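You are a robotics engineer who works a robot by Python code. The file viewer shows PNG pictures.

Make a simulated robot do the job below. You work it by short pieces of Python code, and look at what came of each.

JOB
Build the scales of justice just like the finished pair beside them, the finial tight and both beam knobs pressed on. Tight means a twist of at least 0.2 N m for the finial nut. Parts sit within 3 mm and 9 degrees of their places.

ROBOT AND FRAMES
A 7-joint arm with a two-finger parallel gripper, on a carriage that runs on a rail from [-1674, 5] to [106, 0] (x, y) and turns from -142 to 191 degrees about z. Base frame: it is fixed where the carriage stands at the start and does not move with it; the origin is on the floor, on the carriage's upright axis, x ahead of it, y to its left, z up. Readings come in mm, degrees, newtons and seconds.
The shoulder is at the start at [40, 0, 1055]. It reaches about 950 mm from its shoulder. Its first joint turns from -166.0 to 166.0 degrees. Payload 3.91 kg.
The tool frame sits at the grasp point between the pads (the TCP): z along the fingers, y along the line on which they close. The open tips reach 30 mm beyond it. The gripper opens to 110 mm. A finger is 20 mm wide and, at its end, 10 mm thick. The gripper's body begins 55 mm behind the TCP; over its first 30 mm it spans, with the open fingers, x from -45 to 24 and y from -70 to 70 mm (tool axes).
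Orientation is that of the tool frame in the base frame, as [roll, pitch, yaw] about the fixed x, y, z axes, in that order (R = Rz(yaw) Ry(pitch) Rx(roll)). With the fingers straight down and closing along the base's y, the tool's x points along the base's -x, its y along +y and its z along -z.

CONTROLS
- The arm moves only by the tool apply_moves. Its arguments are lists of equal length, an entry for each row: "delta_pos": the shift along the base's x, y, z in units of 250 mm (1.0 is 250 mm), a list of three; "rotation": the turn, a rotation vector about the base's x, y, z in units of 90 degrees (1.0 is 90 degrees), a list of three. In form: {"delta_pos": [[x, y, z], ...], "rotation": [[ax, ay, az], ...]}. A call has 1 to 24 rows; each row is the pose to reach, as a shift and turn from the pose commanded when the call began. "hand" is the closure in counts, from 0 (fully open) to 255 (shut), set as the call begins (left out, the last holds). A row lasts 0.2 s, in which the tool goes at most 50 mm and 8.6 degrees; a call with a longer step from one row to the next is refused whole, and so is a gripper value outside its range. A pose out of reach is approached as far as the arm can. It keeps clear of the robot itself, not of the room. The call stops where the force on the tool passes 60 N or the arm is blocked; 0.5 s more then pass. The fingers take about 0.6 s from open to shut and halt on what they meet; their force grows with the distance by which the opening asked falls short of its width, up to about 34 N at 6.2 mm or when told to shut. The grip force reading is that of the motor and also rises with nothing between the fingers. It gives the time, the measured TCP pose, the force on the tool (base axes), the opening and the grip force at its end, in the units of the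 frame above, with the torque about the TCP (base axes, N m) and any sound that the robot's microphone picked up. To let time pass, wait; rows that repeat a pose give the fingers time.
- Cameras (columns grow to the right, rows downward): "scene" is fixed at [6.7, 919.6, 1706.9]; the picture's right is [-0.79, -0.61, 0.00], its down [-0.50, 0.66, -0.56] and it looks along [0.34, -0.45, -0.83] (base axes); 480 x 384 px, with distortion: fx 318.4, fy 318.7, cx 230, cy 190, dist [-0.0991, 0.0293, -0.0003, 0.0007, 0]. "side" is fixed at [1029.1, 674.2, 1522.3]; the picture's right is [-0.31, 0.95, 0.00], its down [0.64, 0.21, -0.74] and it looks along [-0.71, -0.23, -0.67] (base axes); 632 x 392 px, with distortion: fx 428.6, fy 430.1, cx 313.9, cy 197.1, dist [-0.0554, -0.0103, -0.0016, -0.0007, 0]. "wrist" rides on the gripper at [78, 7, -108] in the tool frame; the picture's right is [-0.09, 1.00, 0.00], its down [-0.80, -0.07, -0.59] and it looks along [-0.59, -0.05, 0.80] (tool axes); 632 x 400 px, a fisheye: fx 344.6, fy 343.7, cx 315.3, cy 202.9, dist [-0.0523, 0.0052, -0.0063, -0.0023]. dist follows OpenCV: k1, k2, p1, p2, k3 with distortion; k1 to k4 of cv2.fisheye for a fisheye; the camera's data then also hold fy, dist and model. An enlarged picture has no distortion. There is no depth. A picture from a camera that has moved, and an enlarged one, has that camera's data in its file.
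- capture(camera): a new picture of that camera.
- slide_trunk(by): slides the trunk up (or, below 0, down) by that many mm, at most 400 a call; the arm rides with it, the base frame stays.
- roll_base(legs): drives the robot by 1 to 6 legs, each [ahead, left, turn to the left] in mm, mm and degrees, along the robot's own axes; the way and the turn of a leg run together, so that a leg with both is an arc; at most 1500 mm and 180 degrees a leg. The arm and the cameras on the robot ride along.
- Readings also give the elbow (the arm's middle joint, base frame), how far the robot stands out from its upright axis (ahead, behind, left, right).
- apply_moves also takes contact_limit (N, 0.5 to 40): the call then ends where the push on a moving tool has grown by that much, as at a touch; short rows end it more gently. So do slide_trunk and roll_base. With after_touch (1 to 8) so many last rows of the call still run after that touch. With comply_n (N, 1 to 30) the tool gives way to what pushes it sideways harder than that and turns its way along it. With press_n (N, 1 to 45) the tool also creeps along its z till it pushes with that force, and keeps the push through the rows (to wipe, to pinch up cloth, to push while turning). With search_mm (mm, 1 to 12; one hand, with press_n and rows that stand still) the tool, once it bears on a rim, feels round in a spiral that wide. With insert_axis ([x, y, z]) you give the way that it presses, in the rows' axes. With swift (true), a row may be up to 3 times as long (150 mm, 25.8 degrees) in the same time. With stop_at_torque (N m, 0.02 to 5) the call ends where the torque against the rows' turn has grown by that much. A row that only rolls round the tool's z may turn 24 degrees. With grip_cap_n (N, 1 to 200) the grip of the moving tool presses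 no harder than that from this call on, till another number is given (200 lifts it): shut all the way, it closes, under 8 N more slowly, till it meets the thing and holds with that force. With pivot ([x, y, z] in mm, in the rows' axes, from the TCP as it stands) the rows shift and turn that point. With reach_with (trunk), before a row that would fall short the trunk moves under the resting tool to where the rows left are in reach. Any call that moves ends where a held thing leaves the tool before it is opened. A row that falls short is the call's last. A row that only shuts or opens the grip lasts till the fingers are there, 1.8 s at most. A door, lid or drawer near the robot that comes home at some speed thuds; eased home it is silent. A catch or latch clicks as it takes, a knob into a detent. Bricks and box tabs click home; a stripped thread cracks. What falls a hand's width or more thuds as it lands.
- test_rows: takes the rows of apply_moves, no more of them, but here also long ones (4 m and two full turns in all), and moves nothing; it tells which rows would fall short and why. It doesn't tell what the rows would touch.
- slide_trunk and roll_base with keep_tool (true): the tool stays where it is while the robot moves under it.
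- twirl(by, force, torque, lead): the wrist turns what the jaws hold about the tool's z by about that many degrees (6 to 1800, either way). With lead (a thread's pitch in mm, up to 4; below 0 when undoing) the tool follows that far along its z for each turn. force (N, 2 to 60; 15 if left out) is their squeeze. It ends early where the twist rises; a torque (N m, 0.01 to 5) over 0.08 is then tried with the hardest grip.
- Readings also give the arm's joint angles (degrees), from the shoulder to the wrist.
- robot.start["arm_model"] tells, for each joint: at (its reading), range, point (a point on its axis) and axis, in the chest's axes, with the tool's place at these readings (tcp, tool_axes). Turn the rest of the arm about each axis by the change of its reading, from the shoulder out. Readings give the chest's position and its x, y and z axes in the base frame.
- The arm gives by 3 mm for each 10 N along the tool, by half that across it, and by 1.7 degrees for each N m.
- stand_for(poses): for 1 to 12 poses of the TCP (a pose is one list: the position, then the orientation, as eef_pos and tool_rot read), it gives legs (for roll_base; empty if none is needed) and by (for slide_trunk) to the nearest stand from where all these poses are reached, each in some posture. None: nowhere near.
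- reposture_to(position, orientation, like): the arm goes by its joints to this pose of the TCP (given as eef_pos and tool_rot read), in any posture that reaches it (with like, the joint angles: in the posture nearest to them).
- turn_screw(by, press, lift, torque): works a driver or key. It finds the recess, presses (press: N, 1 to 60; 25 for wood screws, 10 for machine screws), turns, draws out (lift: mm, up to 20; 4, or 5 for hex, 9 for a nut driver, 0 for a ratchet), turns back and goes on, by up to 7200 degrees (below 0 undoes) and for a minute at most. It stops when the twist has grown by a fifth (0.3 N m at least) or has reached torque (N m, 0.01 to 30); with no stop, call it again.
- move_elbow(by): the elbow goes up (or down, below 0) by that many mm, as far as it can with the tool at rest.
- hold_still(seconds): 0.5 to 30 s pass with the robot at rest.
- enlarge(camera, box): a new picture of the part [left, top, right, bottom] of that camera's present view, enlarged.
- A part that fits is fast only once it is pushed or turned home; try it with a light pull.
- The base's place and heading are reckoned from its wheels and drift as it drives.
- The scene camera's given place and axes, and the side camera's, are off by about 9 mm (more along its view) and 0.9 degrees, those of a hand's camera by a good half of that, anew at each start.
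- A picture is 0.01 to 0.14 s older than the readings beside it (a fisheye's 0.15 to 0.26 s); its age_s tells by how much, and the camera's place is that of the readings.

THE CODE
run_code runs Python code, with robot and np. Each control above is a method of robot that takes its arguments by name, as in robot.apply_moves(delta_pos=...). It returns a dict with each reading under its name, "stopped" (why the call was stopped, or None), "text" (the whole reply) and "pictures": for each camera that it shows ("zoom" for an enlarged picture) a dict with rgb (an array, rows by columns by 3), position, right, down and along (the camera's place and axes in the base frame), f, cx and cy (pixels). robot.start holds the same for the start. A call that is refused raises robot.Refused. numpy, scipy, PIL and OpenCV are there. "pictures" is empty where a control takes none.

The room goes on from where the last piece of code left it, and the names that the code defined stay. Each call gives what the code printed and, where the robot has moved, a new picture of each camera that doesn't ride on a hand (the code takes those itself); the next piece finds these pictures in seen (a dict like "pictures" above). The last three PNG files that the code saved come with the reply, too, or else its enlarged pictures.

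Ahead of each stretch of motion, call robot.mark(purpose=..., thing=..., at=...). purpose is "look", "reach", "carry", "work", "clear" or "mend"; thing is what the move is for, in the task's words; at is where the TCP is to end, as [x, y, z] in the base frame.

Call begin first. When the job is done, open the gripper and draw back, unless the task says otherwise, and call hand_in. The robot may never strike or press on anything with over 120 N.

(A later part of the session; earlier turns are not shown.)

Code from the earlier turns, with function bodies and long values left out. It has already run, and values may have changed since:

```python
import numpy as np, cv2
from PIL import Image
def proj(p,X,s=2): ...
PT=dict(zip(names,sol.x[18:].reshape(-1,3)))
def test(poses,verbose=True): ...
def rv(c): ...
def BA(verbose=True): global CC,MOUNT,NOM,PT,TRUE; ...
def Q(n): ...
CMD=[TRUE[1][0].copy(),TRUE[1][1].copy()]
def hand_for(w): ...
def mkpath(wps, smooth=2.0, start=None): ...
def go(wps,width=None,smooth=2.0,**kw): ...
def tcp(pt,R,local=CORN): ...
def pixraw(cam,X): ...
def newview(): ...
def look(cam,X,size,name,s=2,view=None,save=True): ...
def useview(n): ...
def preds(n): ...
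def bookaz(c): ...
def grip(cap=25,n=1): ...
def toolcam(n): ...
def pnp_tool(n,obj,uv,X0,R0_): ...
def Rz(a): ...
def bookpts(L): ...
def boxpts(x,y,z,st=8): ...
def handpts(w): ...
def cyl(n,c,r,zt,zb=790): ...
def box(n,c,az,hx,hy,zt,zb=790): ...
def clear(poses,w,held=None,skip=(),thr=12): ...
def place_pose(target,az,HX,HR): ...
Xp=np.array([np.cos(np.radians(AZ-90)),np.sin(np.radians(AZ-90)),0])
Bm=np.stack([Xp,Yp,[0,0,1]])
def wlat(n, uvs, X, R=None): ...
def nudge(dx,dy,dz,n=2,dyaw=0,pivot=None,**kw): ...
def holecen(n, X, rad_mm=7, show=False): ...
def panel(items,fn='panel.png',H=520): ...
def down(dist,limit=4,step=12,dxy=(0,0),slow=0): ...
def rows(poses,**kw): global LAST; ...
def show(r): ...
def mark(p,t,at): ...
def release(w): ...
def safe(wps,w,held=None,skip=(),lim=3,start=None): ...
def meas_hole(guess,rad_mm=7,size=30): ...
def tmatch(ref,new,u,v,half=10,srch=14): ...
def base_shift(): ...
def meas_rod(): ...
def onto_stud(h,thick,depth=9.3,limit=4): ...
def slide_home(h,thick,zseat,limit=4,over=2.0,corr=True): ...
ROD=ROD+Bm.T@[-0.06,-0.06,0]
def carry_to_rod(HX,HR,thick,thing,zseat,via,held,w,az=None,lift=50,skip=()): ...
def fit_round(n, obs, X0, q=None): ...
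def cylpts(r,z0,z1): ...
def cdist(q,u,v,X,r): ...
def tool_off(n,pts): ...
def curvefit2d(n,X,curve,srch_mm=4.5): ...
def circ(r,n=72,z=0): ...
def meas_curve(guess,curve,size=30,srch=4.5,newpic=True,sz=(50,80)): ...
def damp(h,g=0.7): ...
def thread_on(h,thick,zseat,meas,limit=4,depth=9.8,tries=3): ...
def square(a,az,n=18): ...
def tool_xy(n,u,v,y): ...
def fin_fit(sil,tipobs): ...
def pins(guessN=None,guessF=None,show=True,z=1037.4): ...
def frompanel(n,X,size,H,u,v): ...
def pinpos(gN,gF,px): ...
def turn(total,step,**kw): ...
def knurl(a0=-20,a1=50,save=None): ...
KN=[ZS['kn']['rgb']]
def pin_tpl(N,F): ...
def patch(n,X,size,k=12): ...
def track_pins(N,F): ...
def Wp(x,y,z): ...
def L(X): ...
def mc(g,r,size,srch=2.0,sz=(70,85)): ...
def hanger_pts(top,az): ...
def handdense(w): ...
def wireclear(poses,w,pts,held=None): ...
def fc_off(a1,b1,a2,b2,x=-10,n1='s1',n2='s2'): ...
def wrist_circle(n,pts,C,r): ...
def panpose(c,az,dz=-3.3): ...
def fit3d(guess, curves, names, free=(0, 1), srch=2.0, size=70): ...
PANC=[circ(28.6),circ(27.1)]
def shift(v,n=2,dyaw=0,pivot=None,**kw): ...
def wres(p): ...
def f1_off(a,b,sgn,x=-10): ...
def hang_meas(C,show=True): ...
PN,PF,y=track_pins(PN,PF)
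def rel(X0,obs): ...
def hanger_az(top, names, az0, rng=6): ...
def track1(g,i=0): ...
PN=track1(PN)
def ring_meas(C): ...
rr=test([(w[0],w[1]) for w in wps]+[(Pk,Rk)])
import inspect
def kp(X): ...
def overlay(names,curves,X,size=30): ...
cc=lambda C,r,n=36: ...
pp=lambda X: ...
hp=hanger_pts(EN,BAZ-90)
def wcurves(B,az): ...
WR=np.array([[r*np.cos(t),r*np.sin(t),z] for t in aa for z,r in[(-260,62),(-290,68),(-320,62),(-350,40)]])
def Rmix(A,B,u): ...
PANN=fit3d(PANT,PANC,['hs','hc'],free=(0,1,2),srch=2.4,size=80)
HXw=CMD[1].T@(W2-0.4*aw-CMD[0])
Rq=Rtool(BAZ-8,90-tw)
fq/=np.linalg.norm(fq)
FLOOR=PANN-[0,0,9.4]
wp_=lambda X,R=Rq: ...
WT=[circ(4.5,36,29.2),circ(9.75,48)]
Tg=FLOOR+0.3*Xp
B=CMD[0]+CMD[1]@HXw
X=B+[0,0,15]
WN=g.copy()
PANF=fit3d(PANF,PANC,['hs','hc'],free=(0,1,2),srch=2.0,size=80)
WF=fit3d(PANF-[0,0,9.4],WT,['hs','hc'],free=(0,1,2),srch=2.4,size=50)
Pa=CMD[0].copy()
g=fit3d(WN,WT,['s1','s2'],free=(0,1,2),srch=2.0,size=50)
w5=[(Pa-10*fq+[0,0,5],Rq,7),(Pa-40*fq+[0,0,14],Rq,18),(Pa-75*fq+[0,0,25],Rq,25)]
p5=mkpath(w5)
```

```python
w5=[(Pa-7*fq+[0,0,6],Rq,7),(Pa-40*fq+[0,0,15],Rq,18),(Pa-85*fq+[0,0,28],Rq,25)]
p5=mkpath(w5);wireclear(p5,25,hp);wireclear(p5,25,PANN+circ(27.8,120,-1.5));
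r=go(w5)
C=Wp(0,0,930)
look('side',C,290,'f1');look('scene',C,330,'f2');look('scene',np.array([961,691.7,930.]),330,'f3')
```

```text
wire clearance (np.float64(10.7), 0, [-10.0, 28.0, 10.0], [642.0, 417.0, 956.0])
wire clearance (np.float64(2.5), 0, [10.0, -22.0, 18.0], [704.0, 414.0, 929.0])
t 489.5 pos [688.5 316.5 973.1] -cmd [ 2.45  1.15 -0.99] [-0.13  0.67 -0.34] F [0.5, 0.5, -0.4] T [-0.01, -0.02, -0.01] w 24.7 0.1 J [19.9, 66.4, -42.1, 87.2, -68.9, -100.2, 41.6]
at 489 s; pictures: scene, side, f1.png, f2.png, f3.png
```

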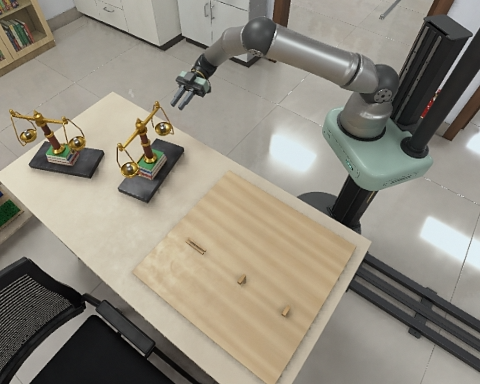

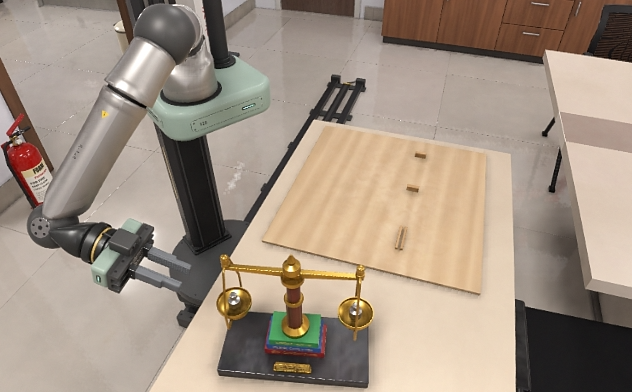

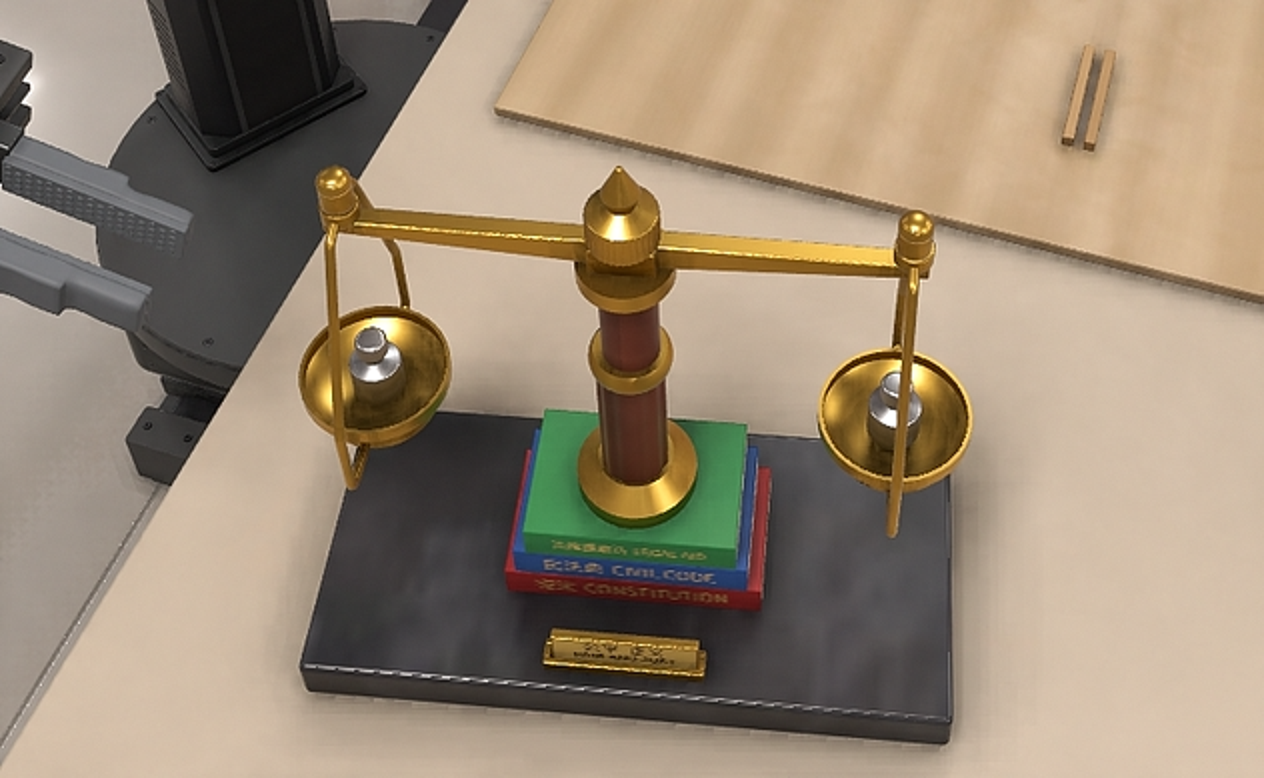

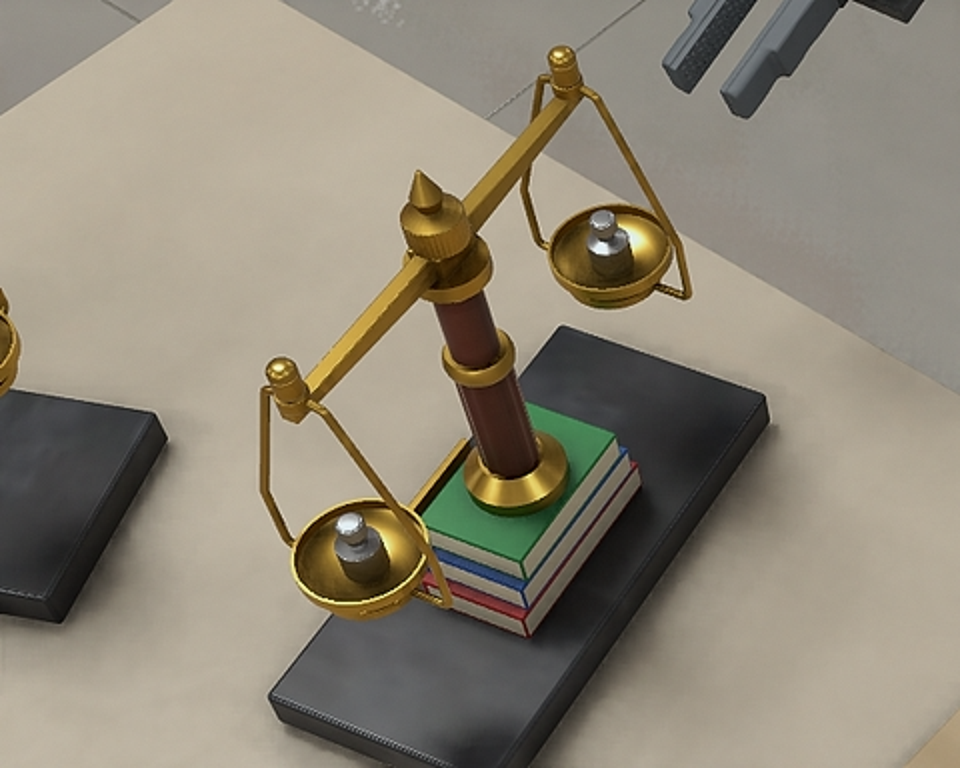

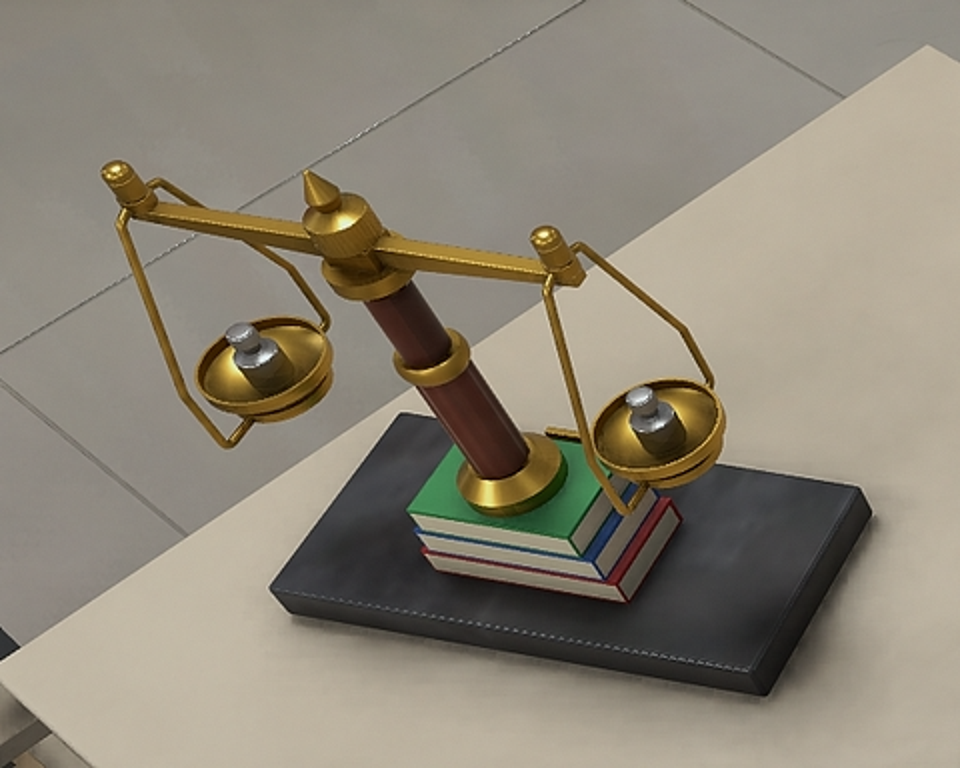

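```python
ims=[]
for nm,Pc,Pn in(('near',PANN,PN),('far',PANF,PF)):
    look('side',Pc,85,'hs',save=False);look('scene',Pc,95,'hc',save=False)
    pc=fit3d(Pc,PANC,['hs','hc'],free=(0,1,2),srch=2.0,size=80)
    wc=fit3d(pc-[0,0,10.2],WT,['hs','hc'],free=(0,1,2),srch=2.0,size=50)
    look('side',Pn,45,'ks',save=False);look('scene',Pn,50,'kc',save=False)
    ey=fit3d(np.r_[Pn[:2],1029],[circ(6.75,48),circ(5.75,48,0.5),circ(5.75,48,8.8)],['ks','kc'],free=(0,1,2),srch=1.6,size=30)
    ims.append(np.array(Image.open('panel.png')))
    print(nm,'pan',L(pc),'weight',L(wc),'eyelet/knob',L(ey),'pin earlier',L(Pn))
Image.fromarray(np.vstack(ims)).save('panel.png')
print('knurl',knurl(),knurl())
print(KN if len(str(KN))<1500 else type(KN), rr if len(str(rr))<1500 else type(rr))
look('side',np.r_[ROD[:2],1028],55,'fs');look('scene',np.r_[ROD[:2],1028],60,'fc')
```

```text
near pan [ -2.04 -99.6  929.97] weight [ -2.57 -99.5  919.79] eyelet/knob [  -1.42  -99.48 1029.3 ] pin earlier [  -1.68  -99.29 1038.1 ]
far pan [  0.83  98.91 929.61] weight [  0.56  98.81 919.13] eyelet/knob [   1.2    99.35 1028.85] pin earlier [   1.28   99.42 1037.6 ]
knurl (np.float64(6.3), np.float64(1.0)) (np.float64(6.3), np.float64(1.0))
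<class 'list'> {'stopped': None, 'text': 'every row is in reach', 'every row is in reach': '', 'pictures': {}}
at 489 s; pictures: panel.png, fs.png, fc.png
```

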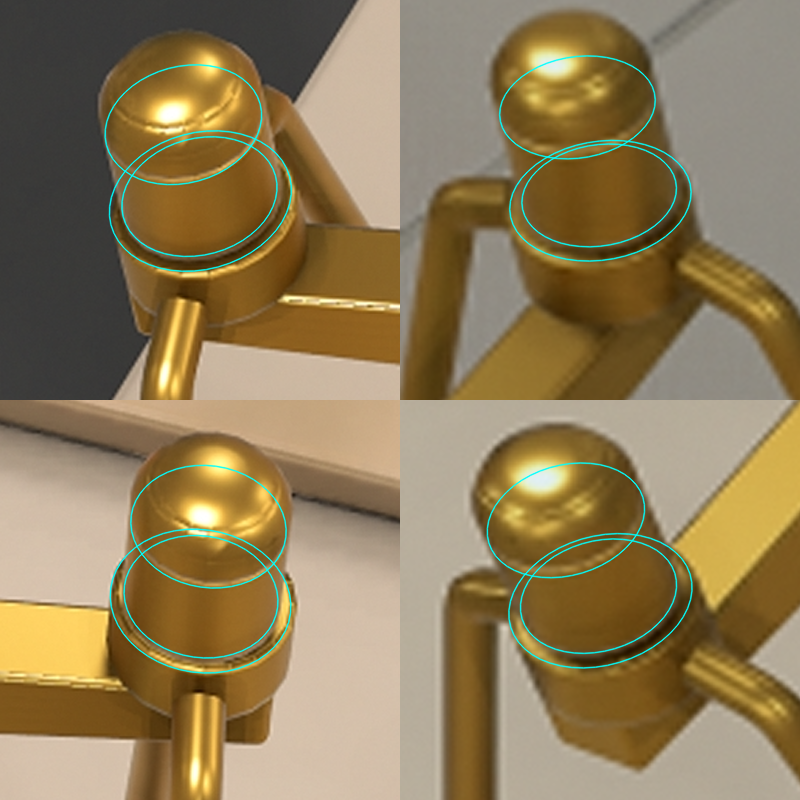

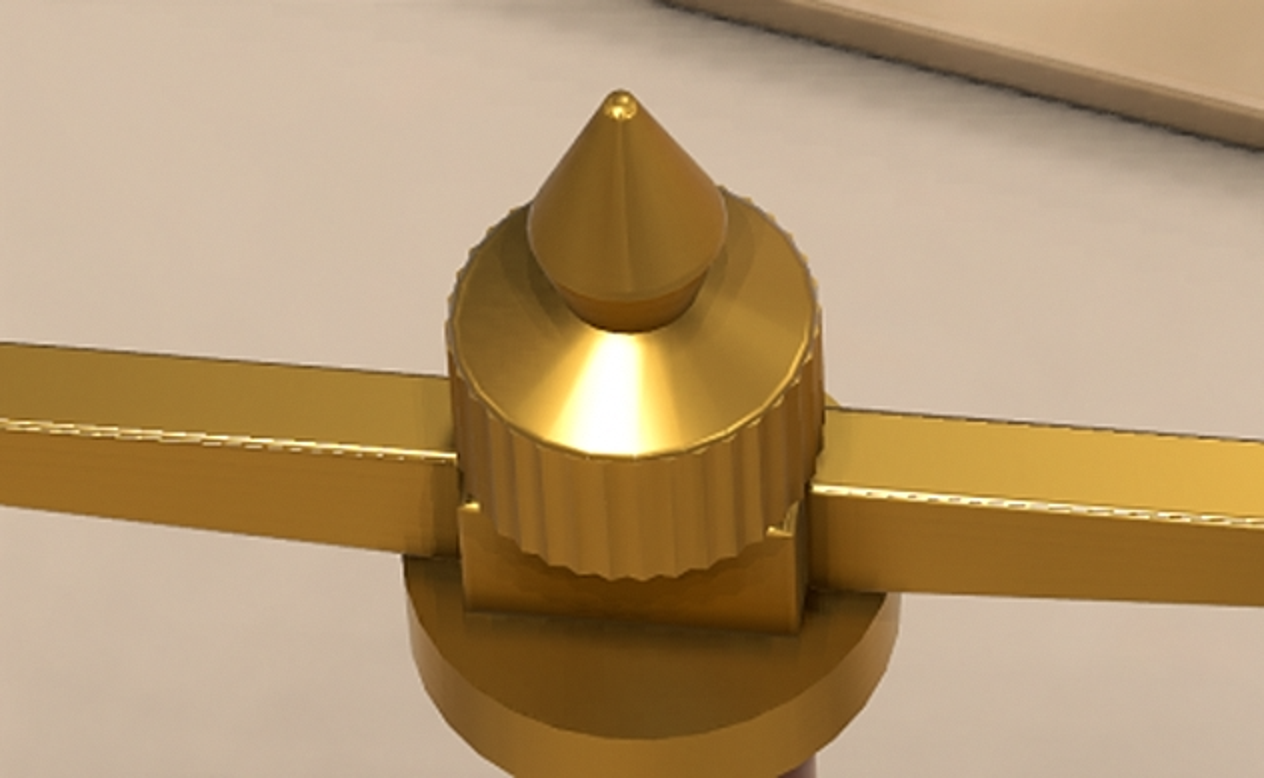

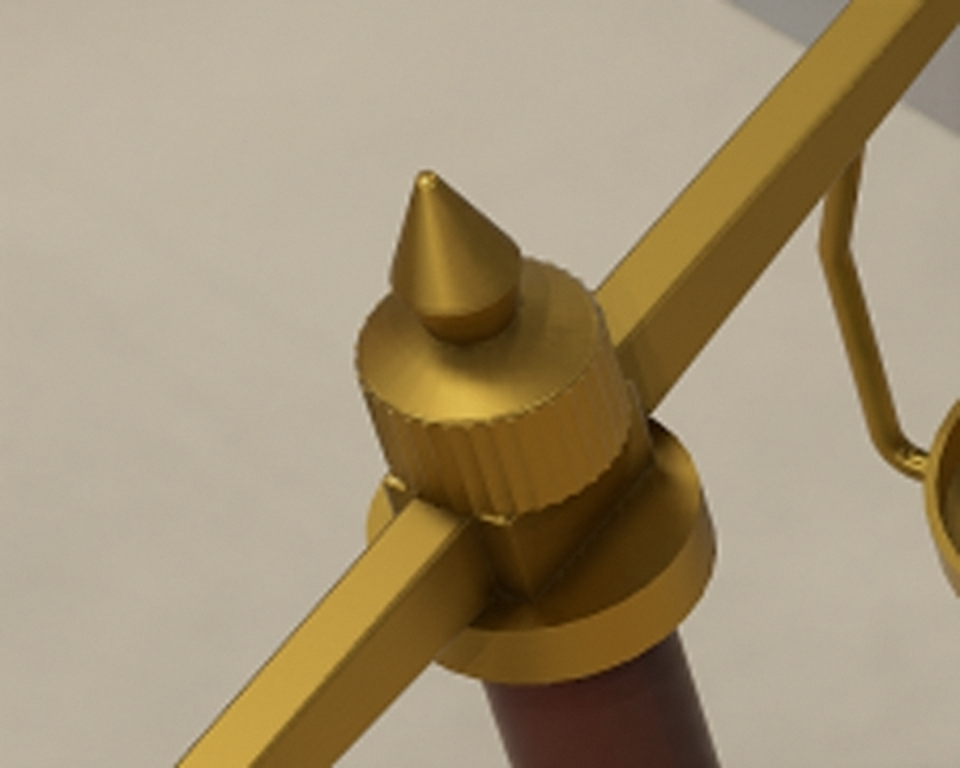

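```python
print({k:np.round(v,1) for k,v in PT.items() if np.ndim(v)==1 and len(v)==3})
items=[]
for i,(sx,sy) in enumerate(((1,-1),(1,1),(-1,1),(-1,-1))):
    Xc=Wp(sx*60,sy*128,822.7)
    for cam in('side','scene'):
        n='b%d%s'%(i,cam[:2]);look(cam,Xc,40,n,save=False)
        items.append((n,Xc,30,[proj(Q(n),np.array([Wp(sx*45,sy*128,822.7),Xc,Wp(sx*60,sy*113,822.7),Xc]),1)]))
panel(items[0::2],H=300);a=np.array(Image.open('panel.png'));panel(items[1::2],H=300)
Image.fromarray(np.vstack([a,np.array(Image.open('panel.png'))])).save('base.png')
W3=[circ(4.5,36,29.2),circ(9.6,48,15.5),circ(9.75,48,0.3)]
ims=[]
for nm,Pc in(('near',PANN),('far',PANF)):
    look('side',Pc+[0,0,5],45,'hs',save=False);look('scene',Pc+[0,0,5],50,'hc',save=False)
    wc=fit3d(Pc-[0,0,10.1],W3,['hs','hc'],free=(0,1,2),srch=1.6,size=45);print(nm,L(wc),Bm@(wc-Pc));ims.append(np.array(Image.open('panel.png')))
Image.fromarray(np.vstack(ims)).save('panel.png')
```

```text
{'red_hole': array([296.7, 407. , 825. ]), 'red_c1': array([336.5, 364. , 824.7]), 'red_c2': array([354.3, 416.6, 824.5]), 'red_c3': array([256.8, 449.8, 824.8]), 'red_c4': array([238.8, 397.6, 824.7]), 'green_hole': array([182.3, 411.5, 825. ]), 'green_c1': array([224. , 383.6, 824.6]), 'green_c2': array([223.9, 439.2, 824.3]), 'green_c3': array([140.3, 439.7, 824.6]), 'green_c4': array([140.4, 384.5, 824.7]), 'blue_hole': array([ 23.1, 412.1, 825.5]), 'blue_c1': array([ 69.2, 384.6, 825.4]), 'blue_c2': array([ 69.6, 440.8, 825.4]), 'blue_c3': array([-23.1, 440.6, 825.4]), 'blue_c4': array([-23.7, 384.9, 825.4]), 'foot': array([309.2, 518.1, 825.2]), 'fin_tip': array([476.4, 577.4, 837.5]), 'beam_hole': array([ 93.8, 660.6, 830.9]), 'pin1': array([193.5, 660. , 845.2]), 'pin2': array([ -5.8, 660.9, 845.2]), 'upcol': array([130.3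, 757.9, 848.6]), 'cap': array([ 20.7, 735.4, 822.8]), 'h1top': array([382.8, 743.6, 925.8]), 'h2top': array([349.4, 835.2, 925.7]), 'h1ring': array([382.8, 743.6, 813.4]), 'h2ring': array([349.5, 835.3, 813.5]), 'w1top': array([-39.2, 333.3, 831.3]), 'knob1': array([112.3, 415.6, 822.5]), 'knob2': array([ 76.3, 514.9, 822.5]), 'pan1': array([203.3, 533.7, 825.4]), 'pan2': array([264.6, 661.7, 825.4]), 'board1': array([439.2, 361.6, 808.8]), 'board2': array([-55.3, 363.3, 809. ]), 'rodtop': array([ 658.3,  521.6, 1035.2]), 'base1': array([634.4, 384.6, 822.5]), 'base2': array([578.1, 634.1, 822.3]), 'base3': array([694. , 661. , 822.8]), 'base4': array([749.9, 410.9, 822.8]), 'rodbot': array([658.9, 521.6, 824. ]), 'slot1': array([723.3, 504. , 828.9]), 'slot2': array([708.8, 566. , 829.3]), 'm_fin': array([ 961. ,  691.7, 1060.5]), 'm_k1': array([ 869.6,  650.2, 1044.4]), 'm_k2': array([1050.1,  734.3, 1044.5]), 'm_w1': array([870.3, 649.2, 949.2]), 'm_w2': array([1051. ,  734.1,  949.1]), 'm_b1': array([872.2, 578.1, 822.8]), 'm_b2': array([821.7, 685.5, 822.4]), 'lowcol': array([601.1, 735.7, 862.5]), 'red_b1': array([336. , 364. , 809.2]), 'red_b2': array([354.2, 416.4, 809.2]), 'red2': array([369.5, 405.6, 825.1])}
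near [ -2.02 -99.12 919.93] [ -0.03   0.64 -10.13]
far [  0.57  98.77 918.84] [ -0.27  -0.15 -10.77]
at 489 s; pictures: base.png, panel.png
```

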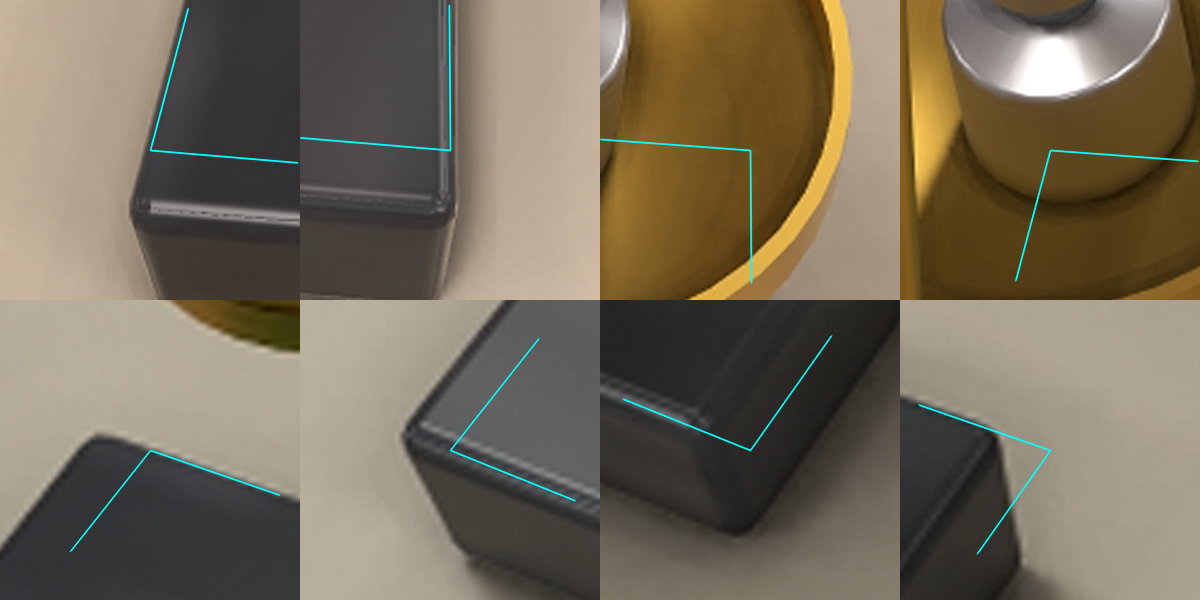

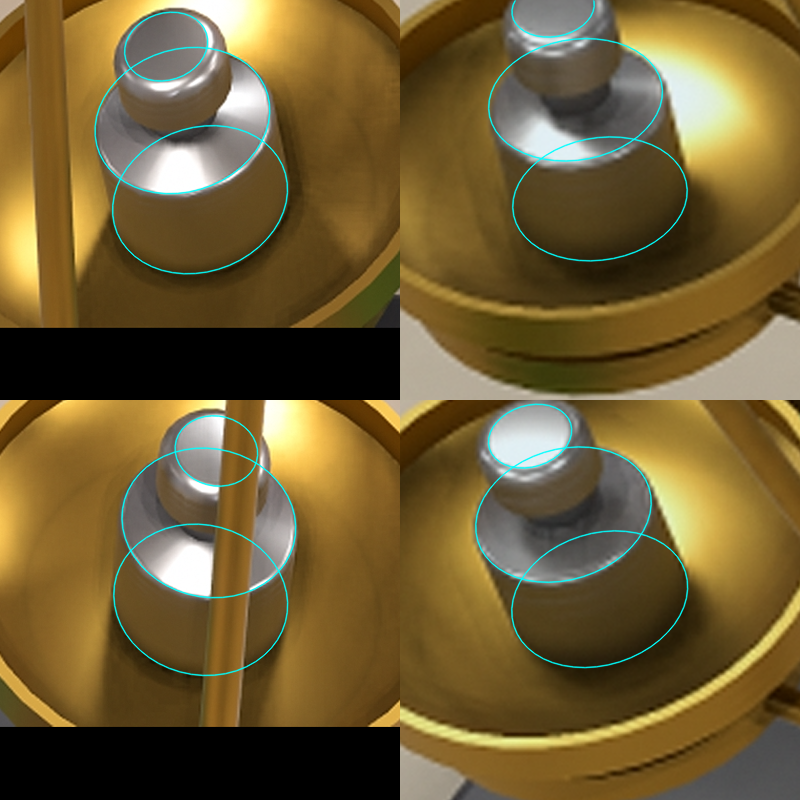

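```python
Pe=CMD[0]-50*fq-40*Xp+[0,0,60]
w6=[(Pe,Rq,25)]
clear(mkpath(w6),110,WR,thr=80);t=test(mkpath(w6))
if 'every row' in t['text']:
    robot.mark(purpose='clear',thing='scales of justice',at=[float(x) for x in Pe])
    r=go(w6,width=110)
look('side',C,290,'f1');look('scene',Wp(150,50,930),520,'f2');print(knurl())
```

```text
clearance {'hN': (69.6, 0, [-10.0, 55.0, 30.0]), 'panN': (77.9, 0, [10.0, -55.0, 30.0])} of 6
every row is in reach
t 491.1 pos [ 651.8  255.6 1033.4] -cmd [ 1.34 -1.08 -0.69] [-0.03  0.7  -0.14] F [0.9, -0.3, 0.1] T [0.01, 0.03, 0.01] w 109.7 0.1 J [25.7, 52.9, -37.6, 98.8, -82.1, -99.2, 36.7] 
(np.float64(6.1), np.float64(1.0))
at 491 s; pictures: scene, side, f1.png, f2.png
```

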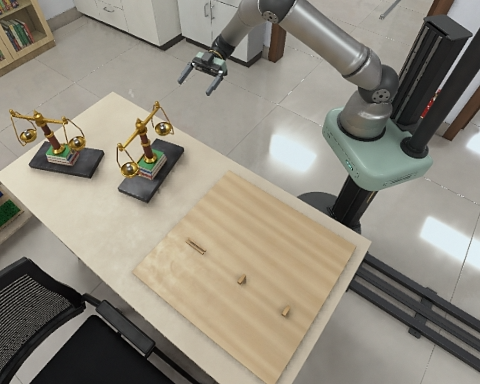

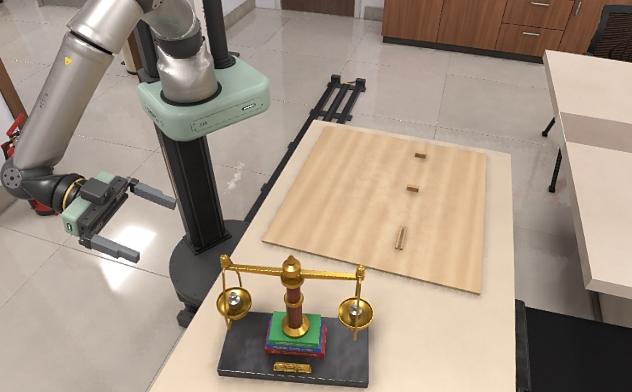

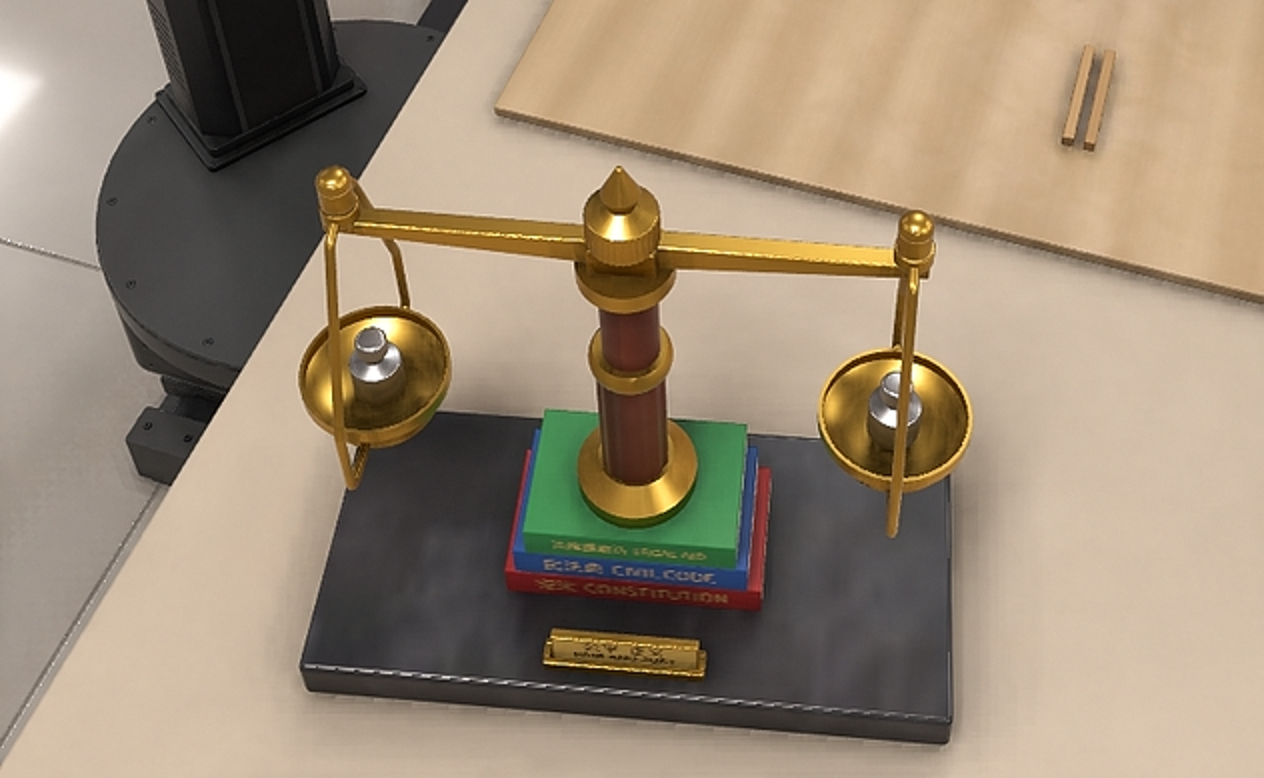

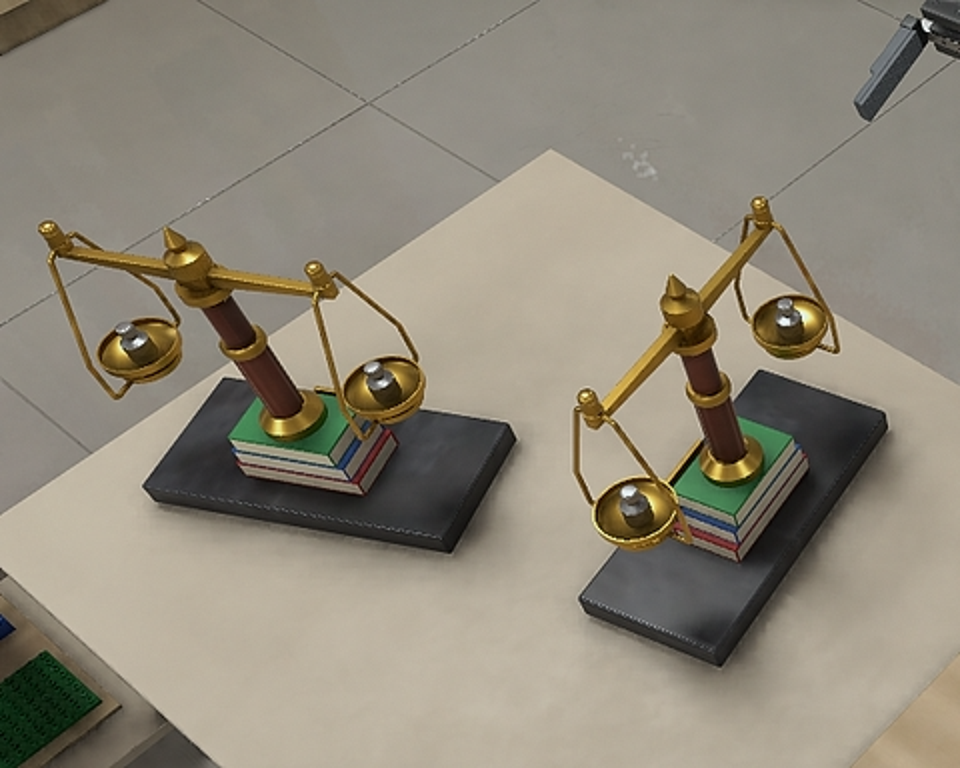

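Request:
hand_in()

```text
Handed in.
```

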